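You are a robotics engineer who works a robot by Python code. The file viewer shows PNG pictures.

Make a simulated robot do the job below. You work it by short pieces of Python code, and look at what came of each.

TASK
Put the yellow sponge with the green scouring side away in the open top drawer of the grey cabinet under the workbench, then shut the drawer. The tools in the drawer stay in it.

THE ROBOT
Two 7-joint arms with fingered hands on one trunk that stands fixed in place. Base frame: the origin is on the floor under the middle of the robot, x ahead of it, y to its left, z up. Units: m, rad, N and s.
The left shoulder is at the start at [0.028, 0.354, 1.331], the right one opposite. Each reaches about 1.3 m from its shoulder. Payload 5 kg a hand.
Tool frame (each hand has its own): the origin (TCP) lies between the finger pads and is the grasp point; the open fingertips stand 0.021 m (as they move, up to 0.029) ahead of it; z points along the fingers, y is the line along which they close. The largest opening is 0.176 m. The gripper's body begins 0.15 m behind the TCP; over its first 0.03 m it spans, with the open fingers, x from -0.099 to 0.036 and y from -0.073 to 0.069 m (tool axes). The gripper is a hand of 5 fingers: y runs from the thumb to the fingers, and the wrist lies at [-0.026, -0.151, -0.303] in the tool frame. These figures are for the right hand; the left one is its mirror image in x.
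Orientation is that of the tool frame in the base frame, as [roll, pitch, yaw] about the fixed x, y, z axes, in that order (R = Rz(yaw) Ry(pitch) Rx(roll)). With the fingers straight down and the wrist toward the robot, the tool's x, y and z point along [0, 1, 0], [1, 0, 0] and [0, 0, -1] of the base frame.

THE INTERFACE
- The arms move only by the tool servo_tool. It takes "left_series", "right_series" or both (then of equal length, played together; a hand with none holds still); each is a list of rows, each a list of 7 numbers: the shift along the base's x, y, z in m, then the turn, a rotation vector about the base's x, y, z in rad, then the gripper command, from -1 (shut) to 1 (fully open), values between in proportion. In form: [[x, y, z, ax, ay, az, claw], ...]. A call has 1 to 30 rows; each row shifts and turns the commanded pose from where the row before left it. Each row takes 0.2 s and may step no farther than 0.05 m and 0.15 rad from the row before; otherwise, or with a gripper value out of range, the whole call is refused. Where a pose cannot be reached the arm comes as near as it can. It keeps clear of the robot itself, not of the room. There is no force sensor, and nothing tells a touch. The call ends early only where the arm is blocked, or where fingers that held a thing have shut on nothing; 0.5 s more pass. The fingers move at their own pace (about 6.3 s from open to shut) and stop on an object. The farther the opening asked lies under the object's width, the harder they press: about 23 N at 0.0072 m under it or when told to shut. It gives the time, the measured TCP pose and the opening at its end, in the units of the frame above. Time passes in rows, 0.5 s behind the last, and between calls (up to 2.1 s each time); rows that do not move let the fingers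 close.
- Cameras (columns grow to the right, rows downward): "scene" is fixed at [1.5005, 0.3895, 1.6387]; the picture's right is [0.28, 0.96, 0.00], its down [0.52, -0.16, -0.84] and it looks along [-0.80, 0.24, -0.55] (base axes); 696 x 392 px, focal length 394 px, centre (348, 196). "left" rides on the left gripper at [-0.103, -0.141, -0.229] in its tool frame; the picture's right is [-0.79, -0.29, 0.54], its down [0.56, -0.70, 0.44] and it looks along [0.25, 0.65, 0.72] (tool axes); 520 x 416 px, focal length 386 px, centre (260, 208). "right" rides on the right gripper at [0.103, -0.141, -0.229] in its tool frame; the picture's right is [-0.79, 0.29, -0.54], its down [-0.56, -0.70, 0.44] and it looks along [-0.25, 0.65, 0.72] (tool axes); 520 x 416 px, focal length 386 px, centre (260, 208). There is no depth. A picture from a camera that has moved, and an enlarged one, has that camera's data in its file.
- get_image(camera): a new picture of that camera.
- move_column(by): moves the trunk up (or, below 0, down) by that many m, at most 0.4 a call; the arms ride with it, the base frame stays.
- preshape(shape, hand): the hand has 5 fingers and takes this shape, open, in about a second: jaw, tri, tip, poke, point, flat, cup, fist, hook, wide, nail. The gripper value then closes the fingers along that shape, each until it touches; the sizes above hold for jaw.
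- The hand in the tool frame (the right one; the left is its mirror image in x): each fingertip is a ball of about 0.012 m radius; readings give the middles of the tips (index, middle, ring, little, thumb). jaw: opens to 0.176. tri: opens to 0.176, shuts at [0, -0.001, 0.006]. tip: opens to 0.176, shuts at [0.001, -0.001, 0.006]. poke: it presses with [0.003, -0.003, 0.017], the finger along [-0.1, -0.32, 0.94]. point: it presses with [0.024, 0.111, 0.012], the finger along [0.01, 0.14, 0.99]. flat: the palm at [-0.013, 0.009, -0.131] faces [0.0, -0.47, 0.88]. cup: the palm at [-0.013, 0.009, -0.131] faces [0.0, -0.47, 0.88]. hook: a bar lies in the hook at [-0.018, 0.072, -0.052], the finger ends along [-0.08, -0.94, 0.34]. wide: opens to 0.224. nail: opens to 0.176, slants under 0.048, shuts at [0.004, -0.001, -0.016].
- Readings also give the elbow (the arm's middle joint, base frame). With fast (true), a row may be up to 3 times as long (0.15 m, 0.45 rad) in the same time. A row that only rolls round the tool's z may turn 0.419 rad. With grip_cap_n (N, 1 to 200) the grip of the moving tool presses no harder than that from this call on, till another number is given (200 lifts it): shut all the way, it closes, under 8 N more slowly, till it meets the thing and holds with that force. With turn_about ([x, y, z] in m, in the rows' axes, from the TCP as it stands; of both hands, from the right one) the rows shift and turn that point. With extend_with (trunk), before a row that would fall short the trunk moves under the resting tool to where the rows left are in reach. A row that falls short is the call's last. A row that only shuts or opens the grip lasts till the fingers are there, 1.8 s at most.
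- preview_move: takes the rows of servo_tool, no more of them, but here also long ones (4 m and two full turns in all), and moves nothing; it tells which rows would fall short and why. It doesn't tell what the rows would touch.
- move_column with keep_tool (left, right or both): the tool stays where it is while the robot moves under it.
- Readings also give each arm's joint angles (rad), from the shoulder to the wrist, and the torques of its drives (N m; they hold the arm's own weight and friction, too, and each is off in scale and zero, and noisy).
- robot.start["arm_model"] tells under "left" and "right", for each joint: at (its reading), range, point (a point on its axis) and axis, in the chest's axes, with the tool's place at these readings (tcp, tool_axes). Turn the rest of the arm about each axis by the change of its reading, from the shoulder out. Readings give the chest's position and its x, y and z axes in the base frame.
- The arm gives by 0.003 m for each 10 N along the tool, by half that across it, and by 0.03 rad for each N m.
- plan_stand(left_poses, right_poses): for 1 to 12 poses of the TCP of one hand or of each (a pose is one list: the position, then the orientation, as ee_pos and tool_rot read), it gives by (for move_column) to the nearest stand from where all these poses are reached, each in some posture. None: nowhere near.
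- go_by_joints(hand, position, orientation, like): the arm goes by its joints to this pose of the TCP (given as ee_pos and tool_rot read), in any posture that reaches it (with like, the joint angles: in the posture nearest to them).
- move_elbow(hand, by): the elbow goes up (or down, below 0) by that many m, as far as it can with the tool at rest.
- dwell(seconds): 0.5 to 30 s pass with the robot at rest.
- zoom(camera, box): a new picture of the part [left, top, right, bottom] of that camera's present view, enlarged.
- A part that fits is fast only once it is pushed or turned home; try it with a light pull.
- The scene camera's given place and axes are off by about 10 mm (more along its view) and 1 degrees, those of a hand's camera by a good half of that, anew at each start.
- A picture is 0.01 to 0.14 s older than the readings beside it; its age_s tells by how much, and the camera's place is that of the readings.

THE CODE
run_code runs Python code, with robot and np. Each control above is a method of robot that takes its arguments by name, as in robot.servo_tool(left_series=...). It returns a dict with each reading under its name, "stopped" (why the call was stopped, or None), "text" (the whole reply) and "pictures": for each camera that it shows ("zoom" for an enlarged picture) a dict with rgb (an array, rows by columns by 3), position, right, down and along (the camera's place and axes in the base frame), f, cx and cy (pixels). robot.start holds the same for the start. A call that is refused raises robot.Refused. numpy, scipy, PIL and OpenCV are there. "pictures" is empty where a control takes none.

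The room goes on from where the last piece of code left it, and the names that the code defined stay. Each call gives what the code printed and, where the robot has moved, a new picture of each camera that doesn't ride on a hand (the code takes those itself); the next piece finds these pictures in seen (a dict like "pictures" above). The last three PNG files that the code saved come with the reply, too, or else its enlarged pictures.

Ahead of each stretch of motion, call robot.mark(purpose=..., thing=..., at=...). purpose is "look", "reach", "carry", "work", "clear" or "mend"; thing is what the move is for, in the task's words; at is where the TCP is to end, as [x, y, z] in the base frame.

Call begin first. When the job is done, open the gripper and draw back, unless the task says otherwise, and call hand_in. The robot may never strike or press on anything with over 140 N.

Request:
begin()

```text
The code runs in /workdir/runs/start0.
clock: 0.0
left_ee_pos: [0.548, 0.7493, 1.3212]
left_tool_rot: [3.14, 0.0, 1.575]
left_width: 0.1758
left_shape: jaw
left_fingertips: [[-0.0108, 0.0998, 0.0058], [0.019, 0.1006, 0.0072], [0.0479, 0.1008, -0.0001], [0.0753, 0.0984, -0.0321], [-0.0006, -0.1017, 0.0036]]
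left_joint angles: [0.265, 1.428, 0.588, 1.897, 1.494, -1.761, 0.255]
left_joint torques: [31.67, 50.65, 27.77, 3.97, -2.48, 5.79, 0.02]
left_elbow: [0.0715, 0.8506, 1.2869]
right_ee_pos: [0.6571, 0.0861, 1.3783]
right_tool_rot: [3.141, 0.001, 1.569]
right_width: 0.1758
right_shape: jaw
right_fingertips: [[0.0112, 0.1005, 0.0061], [-0.0197, 0.0997, 0.0055], [-0.0479, 0.1011, 0.0], [-0.0755, 0.0979, -0.0323], [0.0002, -0.1011, 0.004]]
right_joint angles: [2.135, 0.145, -1.412, 1.634, -1.691, 1.717, -1.672]
right_joint torques: [83.74, 8.06, 29.09, -9.31, -4.64, -1.61, 0.2]
right_elbow: [0.4533, -0.3909, 1.5897]
trunk travel left (down, up): [-0.489, 0.312]
chest position: [0.0279, 0.0, 1.3306]
chest axes: [[0.9989, 0.0, -0.0474], [0.0, 1.0, -0.0002], [0.0474, 0.0002, 0.9989]]
at 0 s; pictures: scene
```

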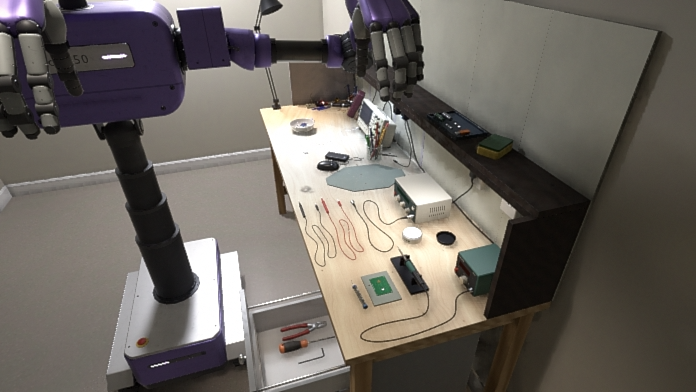

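```python
from PIL import Image
print(robot.start.keys())
print(robot.start['arm_model'])
sc=robot.start['pictures']['scene']
print({k:v for k,v in sc.items() if k!='rgb'})
def save(p,name,s=1):
    im=Image.fromarray(np.asarray(p['rgb']).astype('uint8'))
    if s!=1: im=im.resize((int(im.width*s),int(im.height*s)),Image.LANCZOS)
    im.save(name)
save(sc,'scene.png',2)
L0=robot.get_image(camera='left')['pictures']['left']; R0=robot.get_image(camera='right')['pictures']['right']
save(L0,'L0.png',2);save(R0,'R0.png',2)
for p in (L0,R0): print({k:v for k,v in p.items() if k!='rgb'})
```

```text
dict_keys(['stopped', 'text', 'clock', 'left_ee_pos', 'left_tool_rot', 'left_width', 'left_shape', 'left_fingertips', 'left_joint angles', 'left_joint torques', 'left_elbow', 'right_ee_pos', 'right_tool_rot', 'right_width', 'right_shape', 'right_fingertips', 'right_joint angles', 'right_joint torques', 'right_elbow', 'trunk travel left (down, up)', 'chest position', 'chest axes', 'pictures', 'arm_model'])
{'left': {'at': [0.26581, 1.42803, 0.58783, 1.89787, 1.4933, -1.76156, 0.25447], 'range': [[-1.15192, 2.96706], [-0.40143, 2.56563], [-2.56563, 2.56563], [0.03491, 2.51327], [-2.86234, 2.86234], [-2.00713, 2.00713], [-3.00197, 3.00197]], 'point': [[0.0009, 0.2681, 0.0], [0.0009, 0.3539, 0.0], [0.0068, 0.5021, -0.0205], [0.0444, 0.8509, -0.0404], [0.142, 0.8504, 0.0761], [0.3303, 0.7741, 0.3146], [0.366, 0.7743, 0.2728]], 'axis': [[0.0, -1.0, -0.0002], [0.961, 0.0, 0.2765], [-0.0393, -0.9898, 0.1366], [0.7607, -0.1183, -0.6383], [-0.6009, 0.2435, -0.7613], [-0.1858, -0.9689, -0.1632], [-0.6493, -0.0036, 0.7605]], 'slides': [False, False, False, False, False, False, False], 'tcp': [0.4994, 0.7487, 0.0217], 'tool_axes': [[-0.0058, 1.0, -0.0003], [0.9981, 0.0058, 0.0609], [0.0609, 0.0001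, -0.9981]]}, 'right': {'at': [2.13419, 0.14539, -1.41249, 1.63433, -1.6914, 1.71828, -1.67133], 'range': [[-1.15192, 2.96706], [-0.40143, 2.56563], [-2.56563, 2.56563], [0.03491, 2.51327], [-2.86234, 2.86234], [-2.00713, 2.00713], [-3.00197, 3.00197]], 'point': [[0.001, -0.2686, -0.0002], [0.001, -0.3544, -0.0002], [0.1251, -0.3761, 0.0807], [0.416, -0.3908, 0.2773], [0.4437, -0.2487, 0.3235], [0.4377, 0.0597, 0.3786], [0.4734, 0.0596, 0.3367]], 'axis': [[0.0, -1.0, -0.0002], [0.5461, 0.0002, -0.8377], [0.8289, -0.1449, 0.5403], [-0.5584, -0.1562, 0.8147], [-0.019, 0.9843, 0.1757], [-0.7562, 0.1008, -0.6466], [0.6498, -0.001, -0.7601]], 'slides': [False, False, False, False, False, False, False], 'tcp': [0.6068, 0.0856, 0.0857], 'tool_axes': [[0.001, 1.0, -0.0005], [0.9981, -0.001, 0.0615], [0.0615, -0.0005, -0.9981]]}}
{'position': array([1.5005, 0.3895, 1.6387]), 'right': array([0.2842, 0.9588, 0.    ]), 'down': array([ 0.5235, -0.1552, -0.8378]), 'along': array([-0.8033,  0.2381, -0.546 ]), 'f': 394.4, 'cx': 348.0, 'cy': 196.0, 'age_s': 0.068}
{'position': array([0.4056, 0.6456, 1.5491]), 'right': array([-0.2851, -0.7922, -0.5396]), 'down': array([-0.7063,  0.5542, -0.4405]), 'along': array([ 0.6481,  0.2555, -0.7174]), 'f': 386.2, 'cx': 260.0, 'cy': 208.0, 'age_s': 0.031}
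{'position': array([0.5179, 0.1893, 1.6068]), 'right': array([ 0.2855, -0.7914,  0.5405]), 'down': array([-0.703 , -0.5563, -0.4431]), 'along': array([ 0.6514, -0.2535, -0.7152]), 'f': 386.2, 'cx': 260.0, 'cy': 208.0, 'age_s': 0.039}
at 0 s; pictures: scene.png, L0.png, R0.png
```

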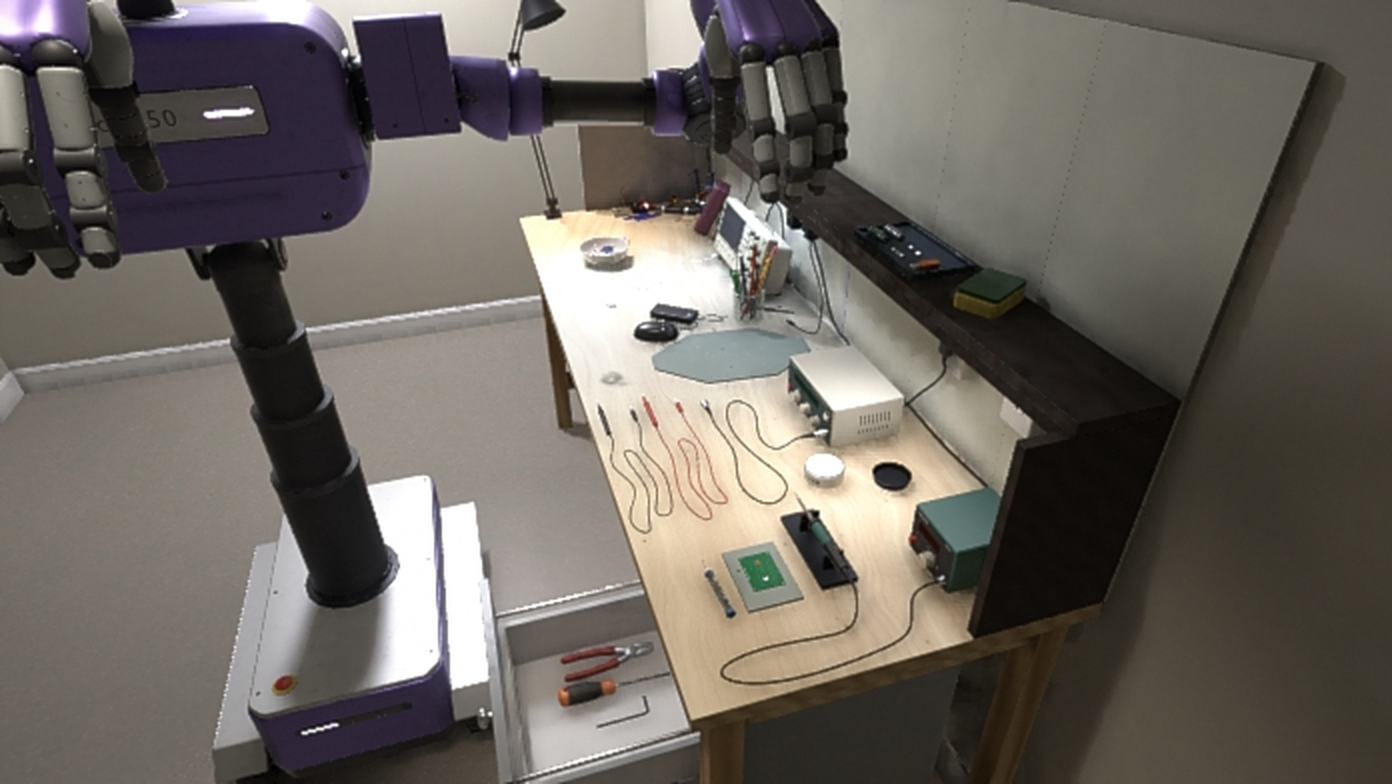

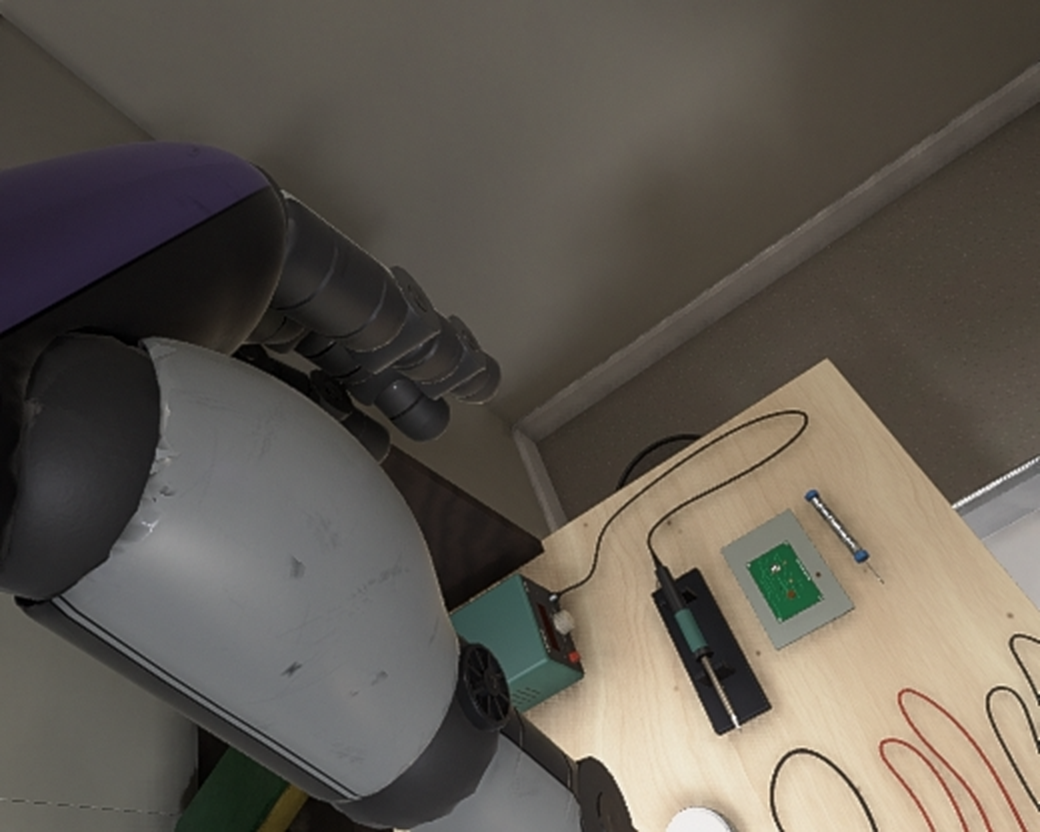

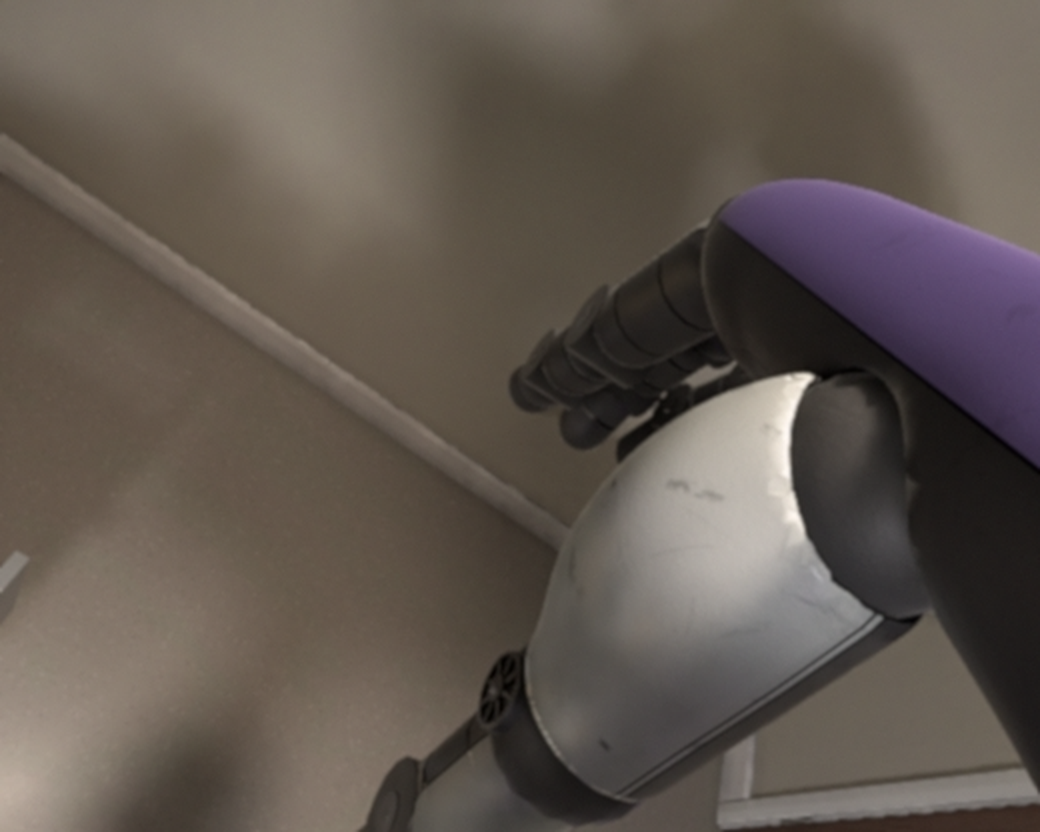

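```python
def zm(cam,box,name):
    p=robot.zoom(camera=cam,box=box)['pictures']['zoom']; save(p,name); print(name,p['rgb'].shape,{k:v for k,v in p.items() if k!='rgb'}); return p
Zs=zm('scene',[440,110,556,175],'zs.png')
Zd=zm('scene',[210,275,400,392],'zd.png')
Zl=zm('left',[60,330,200,416],'zl.png')
```

```text
zs.png (392, 696, 3) {'position': array([1.5005, 0.3895, 1.6387]), 'right': array([0.2842, 0.9588, 0.    ]), 'down': array([ 0.5235, -0.1552, -0.8378]), 'along': array([-0.8033,  0.2381, -0.546 ]), 'f': 2366.7, 'cx': -552.0, 'cy': 517.0, 'age_s': 0.068}
zd.png (392, 696, 3) {'position': array([1.5005, 0.3895, 1.6387]), 'right': array([0.2842, 0.9588, 0.    ]), 'down': array([ 0.5235, -0.1552, -0.8378]), 'along': array([-0.8033,  0.2381, -0.546 ]), 'f': 1321.6, 'cx': 492.1, 'cy': -264.7, 'age_s': 0.068}
zl.png (416, 520, 3) {'position': array([0.4056, 0.6456, 1.5491]), 'right': array([-0.2851, -0.7922, -0.5396]), 'down': array([-0.7063,  0.5542, -0.4405]), 'along': array([ 0.6481,  0.2555, -0.7174]), 'f': 1434.3, 'cx': 742.9, 'cy': -356.6, 'age_s': 0.031}
at 0 s; pictures: zs.png, zd.png, zl.png
```

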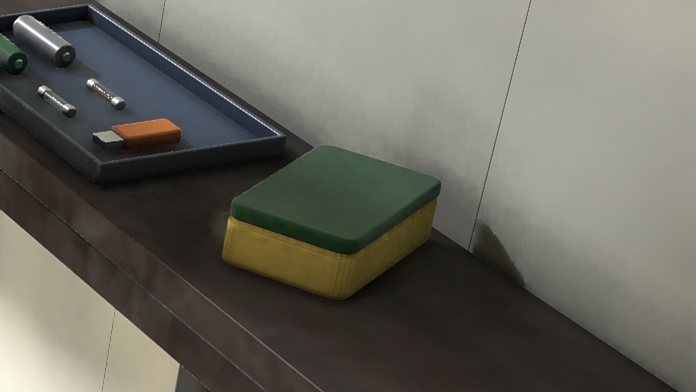

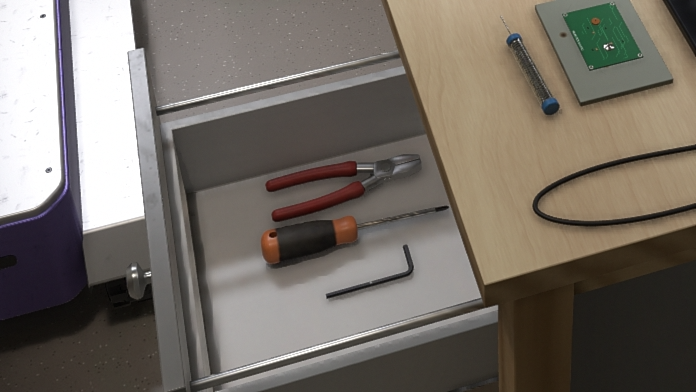

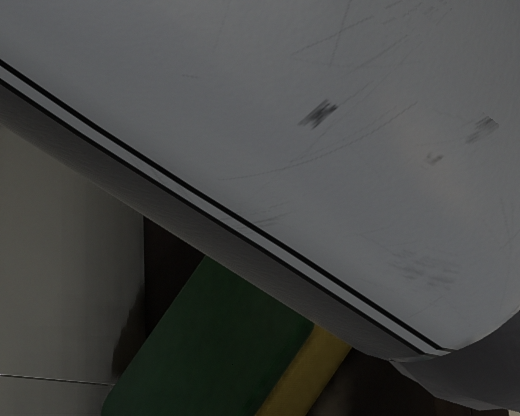

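```python
def ray(p,u,v):
    d=np.array(p['along'])+np.array(p['right'])*(u-p['cx'])/p['f']+np.array(p['down'])*(v-p['cy'])/p['f']
    return np.array(p['position']),d/np.linalg.norm(d)
def tri(*obs):
    A=np.zeros((3,3));b=np.zeros(3);rs=[]
    for p,u,v in obs:
        o,d=ray(p,u,v);M=np.eye(3)-np.outer(d,d);A+=M;b+=M@o;rs.append((o,M))
    x=np.linalg.solve(A,b)
    return x.round(4),[round(float(np.linalg.norm(M@(x-o))),4) for o,M in rs]
def onz(p,u,v,z):
    o,d=ray(p,u,v);return (o+d*(z-o[2])/d[2]).round(4)
def onax(p,u,v,ax,z):
    o,d=ray(p,u,v);return (o+d*(z-o[ax])/d[ax]).round(4)
def proj(p,X):
    d=np.array(X)-p['position'];z=d@p['along']
    return np.array([p['cx']+p['f']*(d@p['right'])/z,p['cy']+p['f']*(d@p['down'])/z])
Za=zm('scene',[330,240,530,372],'za.png')
Zb=zm('left',[240,160,520,384],'zb.png')
Zc=zm('left',[420,200,520,320],'zc.png')
print(tri((sc,347,361),(L0,413.5,180)))
```

```text
za.png (392, 696, 3) {'position': array([1.5005, 0.3895, 1.6387]), 'right': array([0.2842, 0.9588, 0.    ]), 'down': array([ 0.5235, -0.1552, -0.8378]), 'along': array([-0.8033,  0.2381, -0.546 ]), 'f': 1171.4, 'cx': 104.5, 'cy': -130.7, 'age_s': 0.068}
zb.png (416, 520, 3) {'position': array([0.4056, 0.6456, 1.5491]), 'right': array([-0.2851, -0.7922, -0.5396]), 'down': array([-0.7063,  0.5542, -0.4405]), 'along': array([ 0.6481,  0.2555, -0.7174]), 'f': 717.1, 'cx': 37.1, 'cy': 89.1, 'age_s': 0.031}
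zc.png (416, 520, 3) {'position': array([0.4056, 0.6456, 1.5491]), 'right': array([-0.2851, -0.7922, -0.5396]), 'down': array([-0.7063,  0.5542, -0.4405]), 'along': array([ 0.6481,  0.2555, -0.7174]), 'f': 1338.7, 'cx': -381.3, 'cy': 27.7, 'age_s': 0.031}
(array([0.9233, 0.5578, 0.7542]), [0.0002, 0.0002])
at 0 s; pictures: za.png, zb.png, zc.png
```

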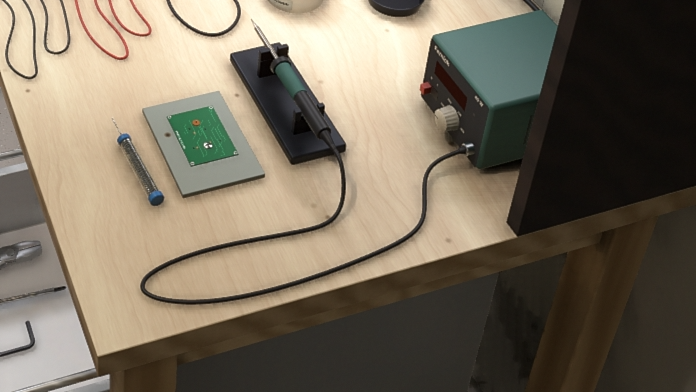

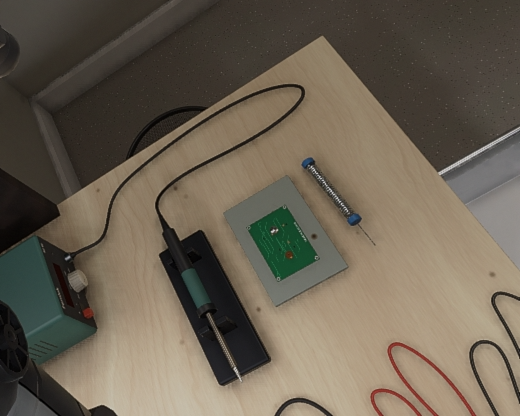

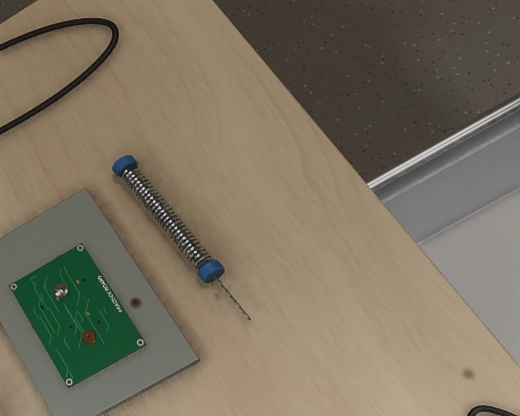

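```python
prs={'corner':((97,357),(322,36)),'m1':((142,109),(347,266)),'m2':((218,91),(276,305)),'m3':((265,174),(223,212)),'m4':((183,193),(286,175)),'k1':((27,90),(492,274)),'k2':((447,239),(100,190)),'k3':((328,217),(175,188)),'side':((507,222),(60,214)),'red':((425,88),(89,313)),'tip':((252,20),(241,382))}
for k,(a,b) in prs.items(): print(k,tri((Za,*a),(Zb,*b)))
# bench outline
for n,uv in {'far front':(260,108.5),'near front':(347,361),'near back':(551,301),'mid front':(320,291)}.items(): print(n,onz(sc,*uv,0.752))
# shelf
for z in (1.05,1.1,1.15):
    print(z,[onz(sc,*uv,z) for uv in [(590,200),(538,212),(509,220),(400,113)]])
    print(' sponge bottom',[onz(Zs,*uv,z) for uv in [(222,260),(342,301),(432,236)]])
```

```text
corner (array([0.9223, 0.5558, 0.7572]), [0.0015, 0.0015])
m1 (array([0.6644, 0.6803, 0.7655]), [0.0023, 0.0023])
m2 (array([0.6636, 0.7643, 0.7673]), [0.0016, 0.0016])
m3 (array([0.7846, 0.7659, 0.7681]), [0.0012, 0.0012])
m4 (array([0.7842, 0.6821, 0.7677]), [0.0019, 0.0019])
k1 (array([0.5971, 0.5733, 0.7592]), [0.0022, 0.0022])
k2 (array([0.9022, 0.8958, 0.7651]), [0.0002, 0.0002])
k3 (array([0.8467, 0.804 , 0.7636]), [0.0015, 0.0015])
side (array([0.9022, 0.9592, 0.7674]), [0.0011, 0.0011])
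red (array([0.7476, 0.9564, 0.7967]), [0.0015, 0.0015])
tip (array([0.6033, 0.826 , 0.8011]), [0.0022, 0.0022])
far front [-0.9195  0.5338  0.752 ]
near front [0.9219 0.5584 0.752 ]
near back [0.9037 1.1854 0.752 ]
mid front [0.6736 0.5468 0.752 ]
1.05 [array([0.8384, 1.2652, 1.05  ]), array([0.8457, 1.0936, 1.05  ]), array([0.8542, 1.001 , 1.05  ]), array([0.1055, 1.022 , 1.05  ])]
 sponge bottom [array([0.5079, 1.125 , 1.05  ]), array([0.568 , 1.1599, 1.05  ]), array([0.5153, 1.2533, 1.05  ])]
1.1 [array([0.8947, 1.1908, 1.1   ]), array([0.9013, 1.0338, 1.1   ]), array([0.9091, 0.949 , 1.1   ]), array([0.224 , 0.9683, 1.1   ])]
 sponge bottom [array([0.5922, 1.0626, 1.1   ]), array([0.6472, 1.0945, 1.1   ]), array([0.5989, 1.1799, 1.1   ])]
1.15 [array([0.9509, 1.1165, 1.15  ]), array([0.9569, 0.974 , 1.15  ]), array([0.964 , 0.8971, 1.15  ]), array([0.3425, 0.9145, 1.15  ])]
 sponge bottom [array([0.6765, 1.0001, 1.15  ]), array([0.7264, 1.029 , 1.15  ]), array([0.6826, 1.1065, 1.15  ])]
at 0 s; pictures: none, as the robot has not moved
```

```python
Ze=zm('scene',[420,120,680,340],'ze.png')
Zf=zm('scene',[220,327,336,392],'zf.png')
Zg=zm('scene',[220,280,336,345],'zg.png')
```

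```text
ze.png (392, 696, 3) {'position': array([1.5005, 0.3895, 1.6387]), 'right': array([0.2842, 0.9588, 0.    ]), 'down': array([ 0.5235, -0.1552, -0.8378]), 'along': array([-0.8033,  0.2381, -0.546 ]), 'f': 702.8, 'cx': 75.9, 'cy': 135.4, 'age_s': 0.068}
zf.png (392, 696, 3) {'position': array([1.5005, 0.3895, 1.6387]), 'right': array([0.2842, 0.9588, 0.    ]), 'down': array([ 0.5235, -0.1552, -0.8378]), 'along': array([-0.8033,  0.2381, -0.546 ]), 'f': 2366.7, 'cx': 768.0, 'cy': -784.0, 'age_s': 0.068}
zg.png (392, 696, 3) {'position': array([1.5005, 0.3895, 1.6387]), 'right': array([0.2842, 0.9588, 0.    ]), 'down': array([ 0.5235, -0.1552, -0.8378]), 'along': array([-0.8033,  0.2381, -0.546 ]), 'f': 2366.7, 'cx': 768.0, 'cy': -503.0, 'age_s': 0.068}
at 0 s; pictures: ze.png, zf.png, zg.png
```

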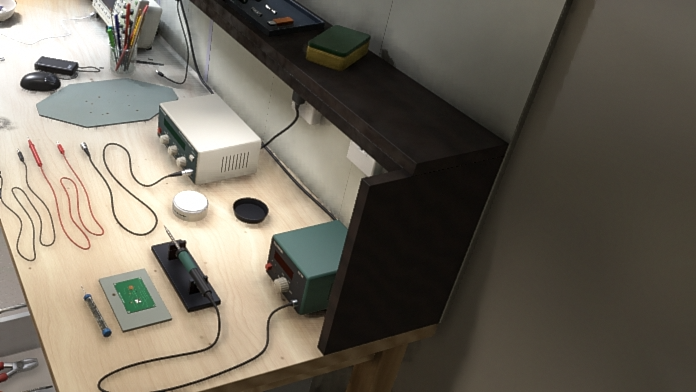

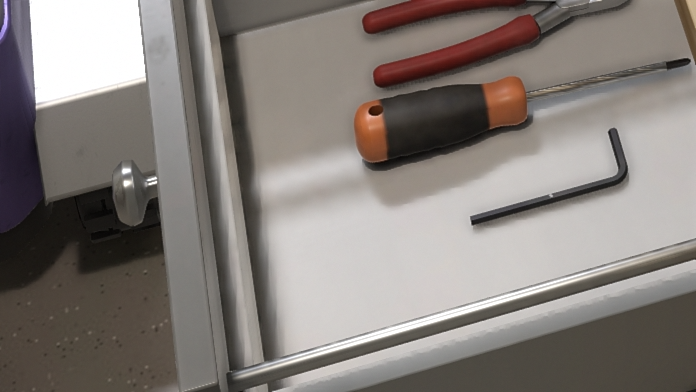

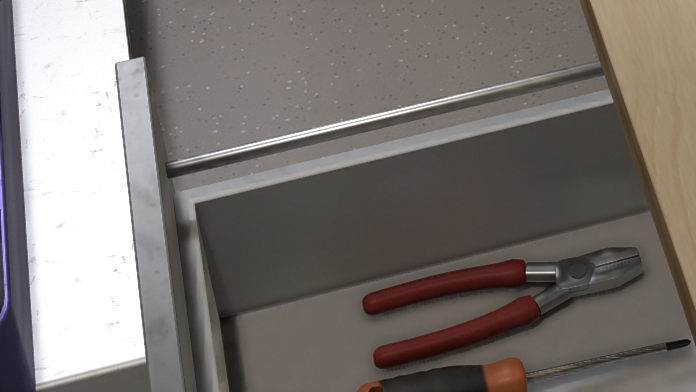

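```python
def plane(p,a,b):
    o,d1=ray(p,*a);_,d2=ray(p,*b);n=np.cross(d1,d2);n/=np.linalg.norm(n);return n,n@o
def onplane(p,uv,pl):
    o,d=ray(p,*uv);n,c=pl;return (o+d*(c-n@o)/(n@d)).round(4)
pl=plane(Zc,(369,186),(520,100))
print('near rail',[onplane(Zf,uv,pl) for uv in [(232,381),(696,250)]])
pl2=plane(Zc,(382,200),(520,122))
print('near wall top',[onplane(Zf,uv,pl2) for uv in [(310,385),(696,277)]])
for z in (0.6,0.62,0.65,0.68,0.7):
    print(z,'far rail',onz(Zg,168,170,z),onz(Zg,600,69,z),'front top',onz(Zg,117,62,z),onz(Zg,144,58,z),onz(Zf,183,390,z),onz(Zf,217,384,z))
for z in (0.5,0.52,0.55,0.58,0.6):
    print(z,'far floor',onz(Zg,222,318,z),onz(Zg,648,211,z),'far wall top inner',onz(Zg,196,203,z),onz(Zg,611,102,z))
# sponge
pl=plane(Zl,(205,257),(107,399)); 
print('sponge back edge',[onplane(Zs,uv,pl) for uv in [(325,146),(438,180)]])
pl=plane(Zl,(143,215),(143,300)); print('shelf back',[onplane(Zs,uv,pl) for uv in [(470,251),(680,390),(100,5)]])
pl=plane(Zl,(313,324),(256,415)); print('green/yellow',[onplane(Zs,uv,pl) for uv in [(231,216),(349,254),(437,197)]])
pl=plane(Zl,(352,348),(305,415)); print('bottom',[onplane(Zs,uv,pl) for uv in [(222,260),(342,301),(432,236)]])
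```

```text
near rail [array([0.7931, 0.3252, 0.5272]), array([0.7907, 0.5613, 0.5287])]
near wall top [array([0.7894, 0.3609, 0.5006]), array([0.7877, 0.5616, 0.5008])]
0.6 far rail [0.5383 0.3245 0.6   ] [0.5333 0.5734 0.6   ] front top [0.4472 0.3022 0.6   ] [0.4485 0.3177 0.6   ] [0.8374 0.3075 0.6   ] [0.8389 0.3227 0.6   ]
0.62 far rail [0.5568 0.3257 0.62  ] [0.5519 0.5699 0.62  ] front top [0.4675 0.3039 0.62  ] [0.4687 0.3191 0.62  ] [0.8502 0.3091 0.62  ] [0.8517 0.324  0.62  ]
0.65 far rail [0.5846 0.3276 0.65  ] [0.5799 0.5646 0.65  ] front top [0.4979 0.3064 0.65  ] [0.4991 0.3211 0.65  ] [0.8693 0.3115 0.65  ] [0.8708 0.3259 0.65  ]
0.68 far rail [0.6124 0.3295 0.68  ] [0.6078 0.5593 0.68  ] front top [0.5283 0.3089 0.68  ] [0.5295 0.3232 0.68  ] [0.8885 0.3138 0.68  ] [0.8899 0.3278 0.68  ]
0.7 far rail [0.6309 0.3307 0.7   ] [0.6264 0.5557 0.7   ] front top [0.5486 0.3106 0.7   ] [0.5498 0.3246 0.7   ] [0.9012 0.3154 0.7   ] [0.9026 0.3291 0.7   ]
0.5 far floor [0.5651 0.3392 0.5   ] [0.5599 0.5929 0.5   ] far wall top inner [0.4764 0.3324 0.5   ] [0.4694 0.5915 0.5   ]
0.52 far floor [0.5815 0.3401 0.52  ] [0.5764 0.5893 0.52  ] far wall top inner [0.4944 0.3334 0.52  ] [0.4875 0.5879 0.52  ]
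0.55 far floor [0.6062 0.3414 0.55  ] [0.6012 0.584  0.55  ] far wall top inner [0.5214 0.3349 0.55  ] [0.5147 0.5826 0.55  ]
0.58 far floor [0.6308 0.3428 0.58  ] [0.626  0.5786 0.58  ] far wall top inner [0.5483 0.3364 0.58  ] [0.5418 0.5773 0.58  ]
0.6 far floor [0.6472 0.3436 0.6   ] [0.6425 0.575  0.6   ] far wall top inner [0.5663 0.3374 0.6   ] [0.56   0.5737 0.6   ]
sponge back edge [array([0.6365, 1.0737, 1.1794]), array([0.6333, 1.1451, 1.1511])]
shelf back [array([0.5914, 1.2127, 1.0832]), array([0.7803, 1.1751, 1.1107]), array([0.0522, 1.3153, 1.0085])]
green/yellow [array([0.623 , 1.0399, 1.1417]), array([0.6147, 1.119 , 1.1061]), array([0.5648, 1.2068, 1.1026])]
bottom [array([0.6203, 1.0418, 1.1166]), array([0.6154, 1.1208, 1.0799]), array([0.5696, 1.2056, 1.0825])]
at 0 s; pictures: none, as the robot has not moved
```

```python
print(tri((Zs,325,145),(Zl,103,406)))
pl=plane(Zl,(205,257),(107,399)); print('top DC?',[onplane(Zs,uv,pl) for uv in [(325,146),(441,180)]])
pl=plane(Zl,(313,324),(256,415)); print('top AB',[onplane(Zs,uv,pl) for uv in [(231,216),(349,254)]])
for z in (1.10,1.11):
  print(z)
  print('bottom',[onz(Zs,*uv,z) for uv in [(220,262),(342,303),(434,236)]])
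  for h in (0.03,0.035,0.04):
    T=[onz(Zs,*uv,z+h) for uv in [(229,201),(353,242),(444,180),(324,143)]]
    print('top',h,T,[proj(Zl,t).round() for t in T])
  print('tray',[onz(Zs,*uv,z) for uv in [(100,186),(287,155),(0,108)]],[onz(Zs,*uv,z+0.015) for uv in [(100,165),(286,137)]])
  print('shelf back',[onz(Zs,*uv,z) for uv in [(470,251),(680,390),(100,5)]],[onz(Zl,*uv,z) for uv in [(143,215),(143,300)]])
  print('shelf front',[onz(Zs,*uv,z) for uv in [(0,143),(320,390)]])
```

```text
(array([0.6101, 1.1021, 1.175 ]), [0.0118, 0.0118])
top DC? [array([0.6365, 1.0737, 1.1794]), array([0.6328, 1.1473, 1.1506])]
top AB [array([0.623 , 1.0399, 1.1417]), array([0.6147, 1.119 , 1.1061])]
1.1
bottom [array([0.5939, 1.0604, 1.1   ]), array([0.649 , 1.0932, 1.1   ]), array([0.5992, 1.1809, 1.1   ])]
top 0.03 [array([0.5872, 1.0635, 1.13  ]), array([0.6439, 1.0956, 1.13  ]), array([0.5966, 1.1807, 1.13  ]), array([0.5401, 1.149 , 1.13  ])] [array([315., 430.]), array([244., 312.]), array([ 98., 528.]), array([157., 667.])]
top 0.035 [array([0.5962, 1.0569, 1.135 ]), array([0.6524, 1.0887, 1.135 ]), array([0.6054, 1.173 , 1.135 ]), array([0.5496, 1.1415, 1.135 ])] [array([315., 396.]), array([245., 281.]), array([101., 496.]), array([159., 630.])]
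top 0.04 [array([0.6052, 1.0503, 1.14  ]), array([0.6608, 1.0817, 1.14  ]), array([0.6143, 1.1652, 1.14  ]), array([0.559 , 1.1341, 1.14  ])] [array([316., 362.]), array([246., 251.]), array([103., 463.]), array([161., 593.])]
tray [array([0.4978, 1.0477, 1.1   ]), array([0.4915, 1.1653, 1.1   ]), array([0.3895, 1.0455, 1.1   ])] [array([0.5027, 1.0424, 1.115 ]), array([0.4992, 1.1563, 1.115 ])]
shelf back [array([0.6189, 1.1878, 1.1   ]), array([0.7657, 1.1911, 1.1   ]), array([0.2625, 1.1808, 1.1   ])] [array([0.7326, 1.1892, 1.1   ]), array([0.6932, 1.19  , 1.1   ])]
shelf front [array([0.4328, 1.0228, 1.1   ]), array([0.7192, 1.0343, 1.1   ])]
1.11
bottom [array([0.6107, 1.048 , 1.11  ]), array([0.6648, 1.0802, 1.11  ]), array([0.616 , 1.1662, 1.11  ])]
top 0.03 [array([0.6052, 1.0503, 1.14  ]), array([0.6608, 1.0817, 1.14  ]), array([0.6143, 1.1652, 1.14  ]), array([0.559 , 1.1341, 1.14  ])] [array([316., 362.]), array([246., 251.]), array([103., 463.]), array([161., 593.])]
top 0.035 [array([0.6142, 1.0436, 1.145 ]), array([0.6692, 1.0748, 1.145 ]), array([0.6232, 1.1574, 1.145 ]), array([0.5685, 1.1266, 1.145 ])] [array([316., 327.]), array([247., 221.]), array([106., 430.]), array([163., 555.])]
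top 0.04 [array([0.6231, 1.037 , 1.15  ]), array([0.6776, 1.0679, 1.15  ]), array([0.6321, 1.1496, 1.15  ]), array([0.5779, 1.1191, 1.15  ])] [array([317., 294.]), array([248., 191.]), array([109., 397.]), array([166., 518.])]
tray [array([0.5164, 1.0355, 1.11  ]), array([0.5103, 1.1509, 1.11  ]), array([0.4101, 1.0333, 1.11  ])] [array([0.5218, 1.0299, 1.125 ]), array([0.5183, 1.1417, 1.125 ])]
shelf back [array([0.6353, 1.173 , 1.11  ]), array([0.7793, 1.1762, 1.11  ]), array([0.2855, 1.1661, 1.11  ])] [array([0.7253, 1.1771, 1.11  ]), array([0.6868, 1.1779, 1.11  ])]
shelf front [array([0.4526, 1.0111, 1.11  ]), array([0.7337, 1.0223, 1.11  ])]
at 0 s; pictures: none, as the robot has not moved
```

```python
from scipy.spatial.transform import Rotation as Rot
from PIL import ImageDraw
st=robot.start
def Rm(rpy): return Rot.from_euler('xyz',rpy).as_matrix()
def tips(r,h): return np.array(r[h+'_ee_pos'])+np.array(r[h+'_fingertips'])@Rm(r[h+'_tool_rot']).T
def overlay(p,pts,name,rad=0.012,s=2):
    im=Image.fromarray(np.asarray(p['rgb']).astype('uint8'));
    a=(255*(np.asarray(im)/255.)**0.7).astype('uint8');im=Image.fromarray(a)
    im=im.resize((im.width*s,im.height*s),Image.LANCZOS);d=ImageDraw.Draw(im)
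    for X in pts:
        u,v=proj(p,X)*s;r=rad*p['f']/((X-p['position'])@p['along'])*s
        if r>0: d.ellipse([u-r,v-r,u+r,v+r],outline=(255,0,0))
    im.save(name)
Zh=robot.zoom(camera='scene',box=[300,10,480,112])['pictures']['zoom']
Zi=robot.zoom(camera='scene',box=[0,60,150,145])['pictures']['zoom']
overlay(Zh,tips(st,'left'),'zh.png');overlay(Zi,tips(st,'right'),'zi.png');overlay(L0,tips(st,'left'),'l0o.png')
print([proj(Zh,X)*2 for X in tips(st,'left')],[proj(Zi,X)*2 for X in tips(st,'right')],[proj(L0,X)*2 for X in tips(st,'left')],sep='\n')
```

```text
[array([670.74756253, 691.80051032]), array([760.08749333, 687.5999606 ]), array([846.99144515, 656.25334073]), array([933.28329923, 545.12923553]), array([494.70060696, 503.36962751])]
[array([551.4549422 , 603.78086489]), array([360.18439271, 617.80073282]), array([165.03332066, 609.78000514]), array([-95.94107866, 446.94269167]), array([762.48290043, 265.55690951])]
[array([482.36417233, 379.39386801]), array([433.51322966, 416.31059922]), array([376.36651461, 443.69997859]), array([282.62683454, 451.6702958 ]), array([633.17647088, 875.58790918])]
at 0 s; pictures: zh.png, zi.png, l0o.png
```

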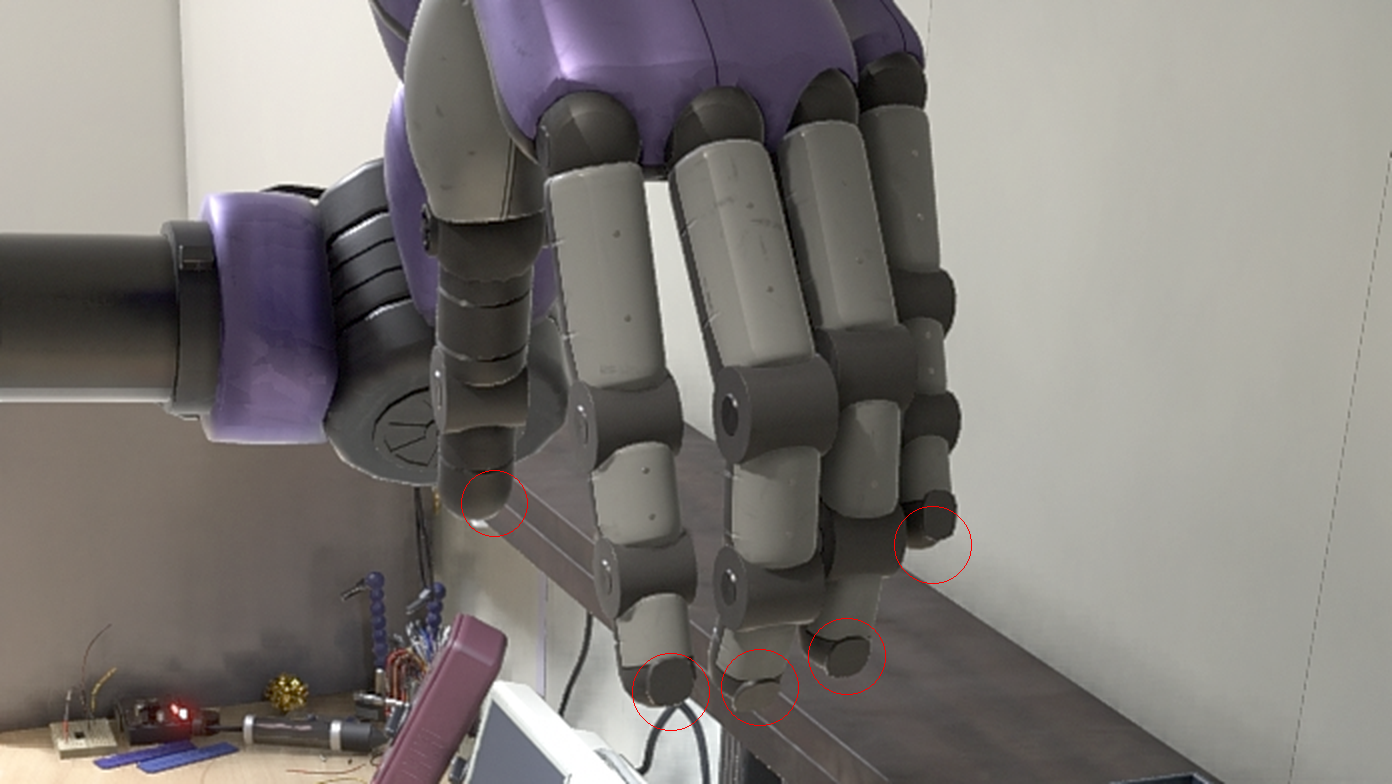

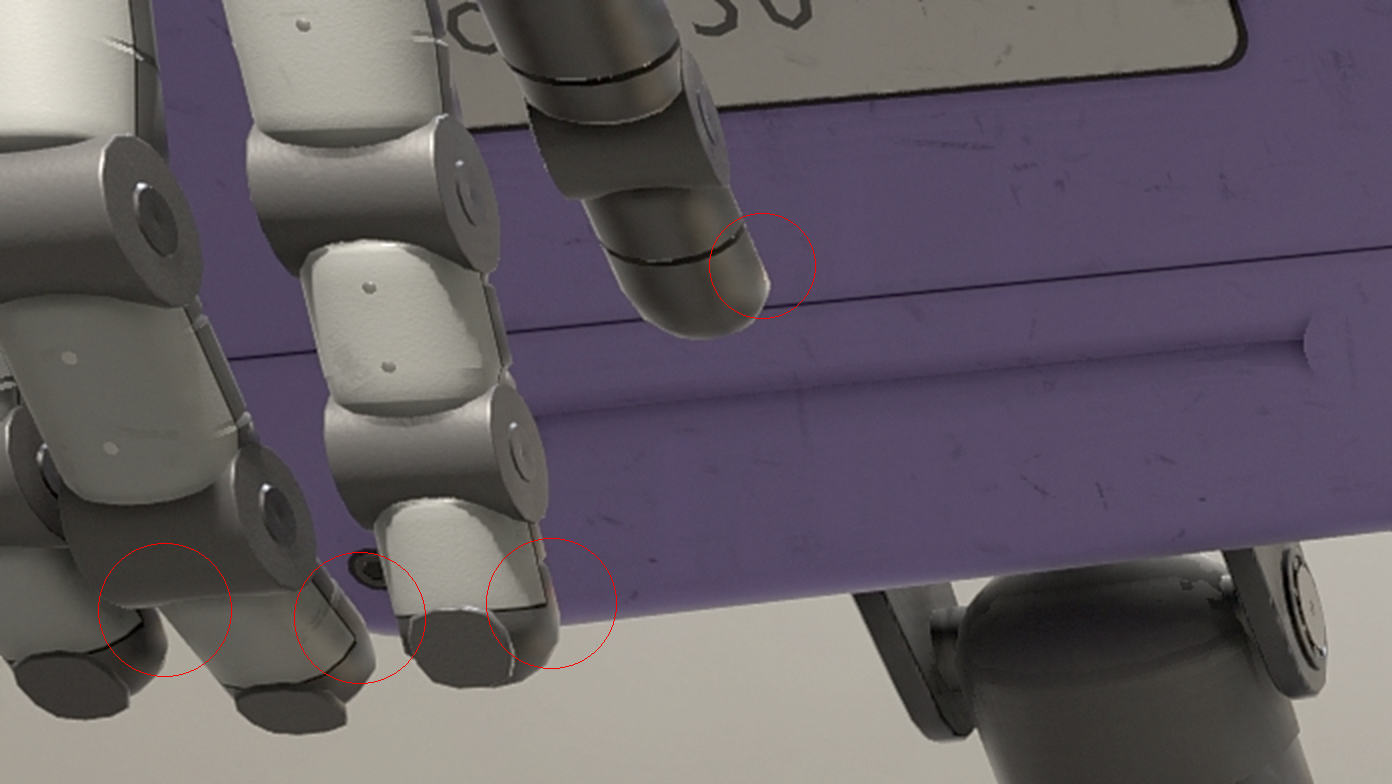

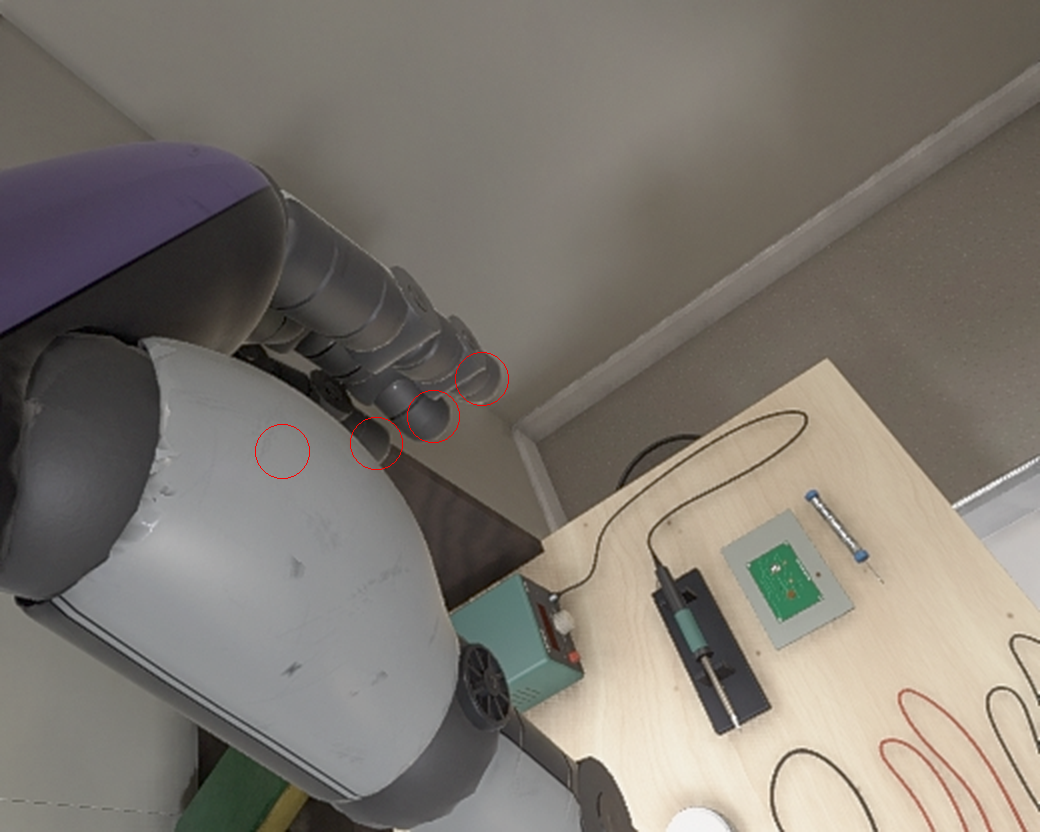

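```python
from scipy.optimize import least_squares
def isscene(p): return abs(p['position'][0]-1.5005)<1e-3
def corr(p,e):
    A=np.array([p['right'],p['down'],p['along']]).T
    A2=A@Rot.from_rotvec(e[3:]).as_matrix()
    q=dict(p);q['position']=np.array(p['position'])+A@e[:3];q['right'],q['down'],q['along']=A2.T;return q
TL=tips(st,'left');TR=tips(st,'right')
known=[(Zh,(657/2,672/2),TL[0]),(Zh,(748/2,675/2),TL[1]),(Zh,(838/2,640/2),TL[2]),(Zh,(477/2,487/2),TL[4]),
(Zi,(492/2,622/2),TR[0]),(Zi,(308/2,650/2),TR[1]),(Zi,(100/2,640/2),TR[2]),(Zi,(708/2,277/2),TR[4]),
(L0,(238,189),TL[0]),(L0,(211.5,207.5),TL[1]),(L0,(182.5,220),TL[2])]
shared=[([(Za,a),(Zb,b)],('zt',0) if k in('corner','k1','k2','k3','side') else None) for k,(a,b) in prs.items()]
P0=dict(zt=.76,zs=1.1,yaw=0,yf=.55,yb=1.19,ysf=1.03,xe=.92,sx=.6,sy=1.12,sa=.52,sL=.1,sW=.068,sH=.033,xr=.79,zr=.53)
def bl(P,y,z):  # line along bench
    c,s=np.cos(P['yaw']),np.sin(P['yaw']);return np.array([0.6,y,z]),np.array([c,s,0])
def cl(P,x,z):
    c,s=np.cos(P['yaw']),np.sin(P['yaw']);return np.array([x,0.55,z]),np.array([-s,c,0])
def sp(P,a,b,h):
    u=np.array([np.cos(P['sa']),np.sin(P['sa']),0]);v=np.array([-u[1],u[0],0])
    return np.array([P['sx'],P['sy'],P['zs']+h*P['sH']])+a*u*P['sW']/2+b*v*P['sL']/2,(v if a else u)
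lines=[(sc,[(260,108.5)],lambda P:bl(P,P['yf'],P['zt'])),(Za,[(97,357),(0,82)],lambda P:bl(P,P['yf'],P['zt'])),(Zc,[(213,0),(520,368)],lambda P:bl(P,P['yf'],P['zt'])),
(Za,[(97,357),(517,235)],lambda P:cl(P,P['xe'],P['zt'])),(Zb,[(322,36),(58,204)],lambda P:cl(P,P['xe'],P['zt'])),
(Zs,[(470,251),(680,390),(100,5)],lambda P:bl(P,P['yb'],P['zs'])),(Zl,[(143,215),(143,300)],lambda P:bl(P,P['yb'],P['zs'])),
(Zs,[(0,143),(320,390)],lambda P:bl(P,P['ysf'],P['zs'])),
(Ze,[(416,165),(507,143)],lambda P:cl(P,P['xe'],P['zs'])),
(Zs,[(240,195),(314,149)],lambda P:sp(P,-1,0,1)),(Zs,[(337,147),(432,177)],lambda P:sp(P,0,1,1)),
(Zs,[(230,265),(330,299)],lambda P:sp(P,0,-1,0)),(Zs,[(352,296),(426,241)],lambda P:sp(P,1,0,0)),
(Zs,[(240,204),(340,238)],lambda P:sp(P,0,-1,1)),(Zs,[(364,235),(434,187)],lambda P:sp(P,1,0,1)),
(Zl,[(205,257),(115,382)],lambda P:sp(P,1,0,1)),(Zl,[(352,348),(305,415)],lambda P:sp(P,0,-1,0)),
(Zc,[(369,186),(520,100)],lambda P:cl(P,P['xr'],P['zr'])),(Zf,[(232,381),(696,250)],lambda P:cl(P,P['xr'],P['zr']))]
verts=[(Zs,(531,0),(468,250))]
for h in (0,1):
  for a,b in ((1,0),(-1,0),(0,1),(0,-1)):
    o,d=sp(P0,a,b,h);L=(P0['sL'] if a else P0['sW'])/2;print(h,a,b,proj(Zl,o-L*d).round(),proj(Zl,o+L*d).round())
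overlay(Zl,[],'zl.png');overlay(Zs,[],'zs.png')
```

```text
0 1 0 [303. 292.] [162. 506.]
0 -1 0 [379. 407.] [227. 642.]
0 0 1 [227. 642.] [162. 506.]
0 0 -1 [379. 407.] [303. 292.]
1 1 0 [240. 282.] [ 93. 505.]
1 -1 0 [314. 402.] [154. 647.]
1 0 1 [154. 647.] [ 93. 505.]
1 0 -1 [314. 402.] [240. 282.]
at 0 s; pictures: zl.png, zs.png
```

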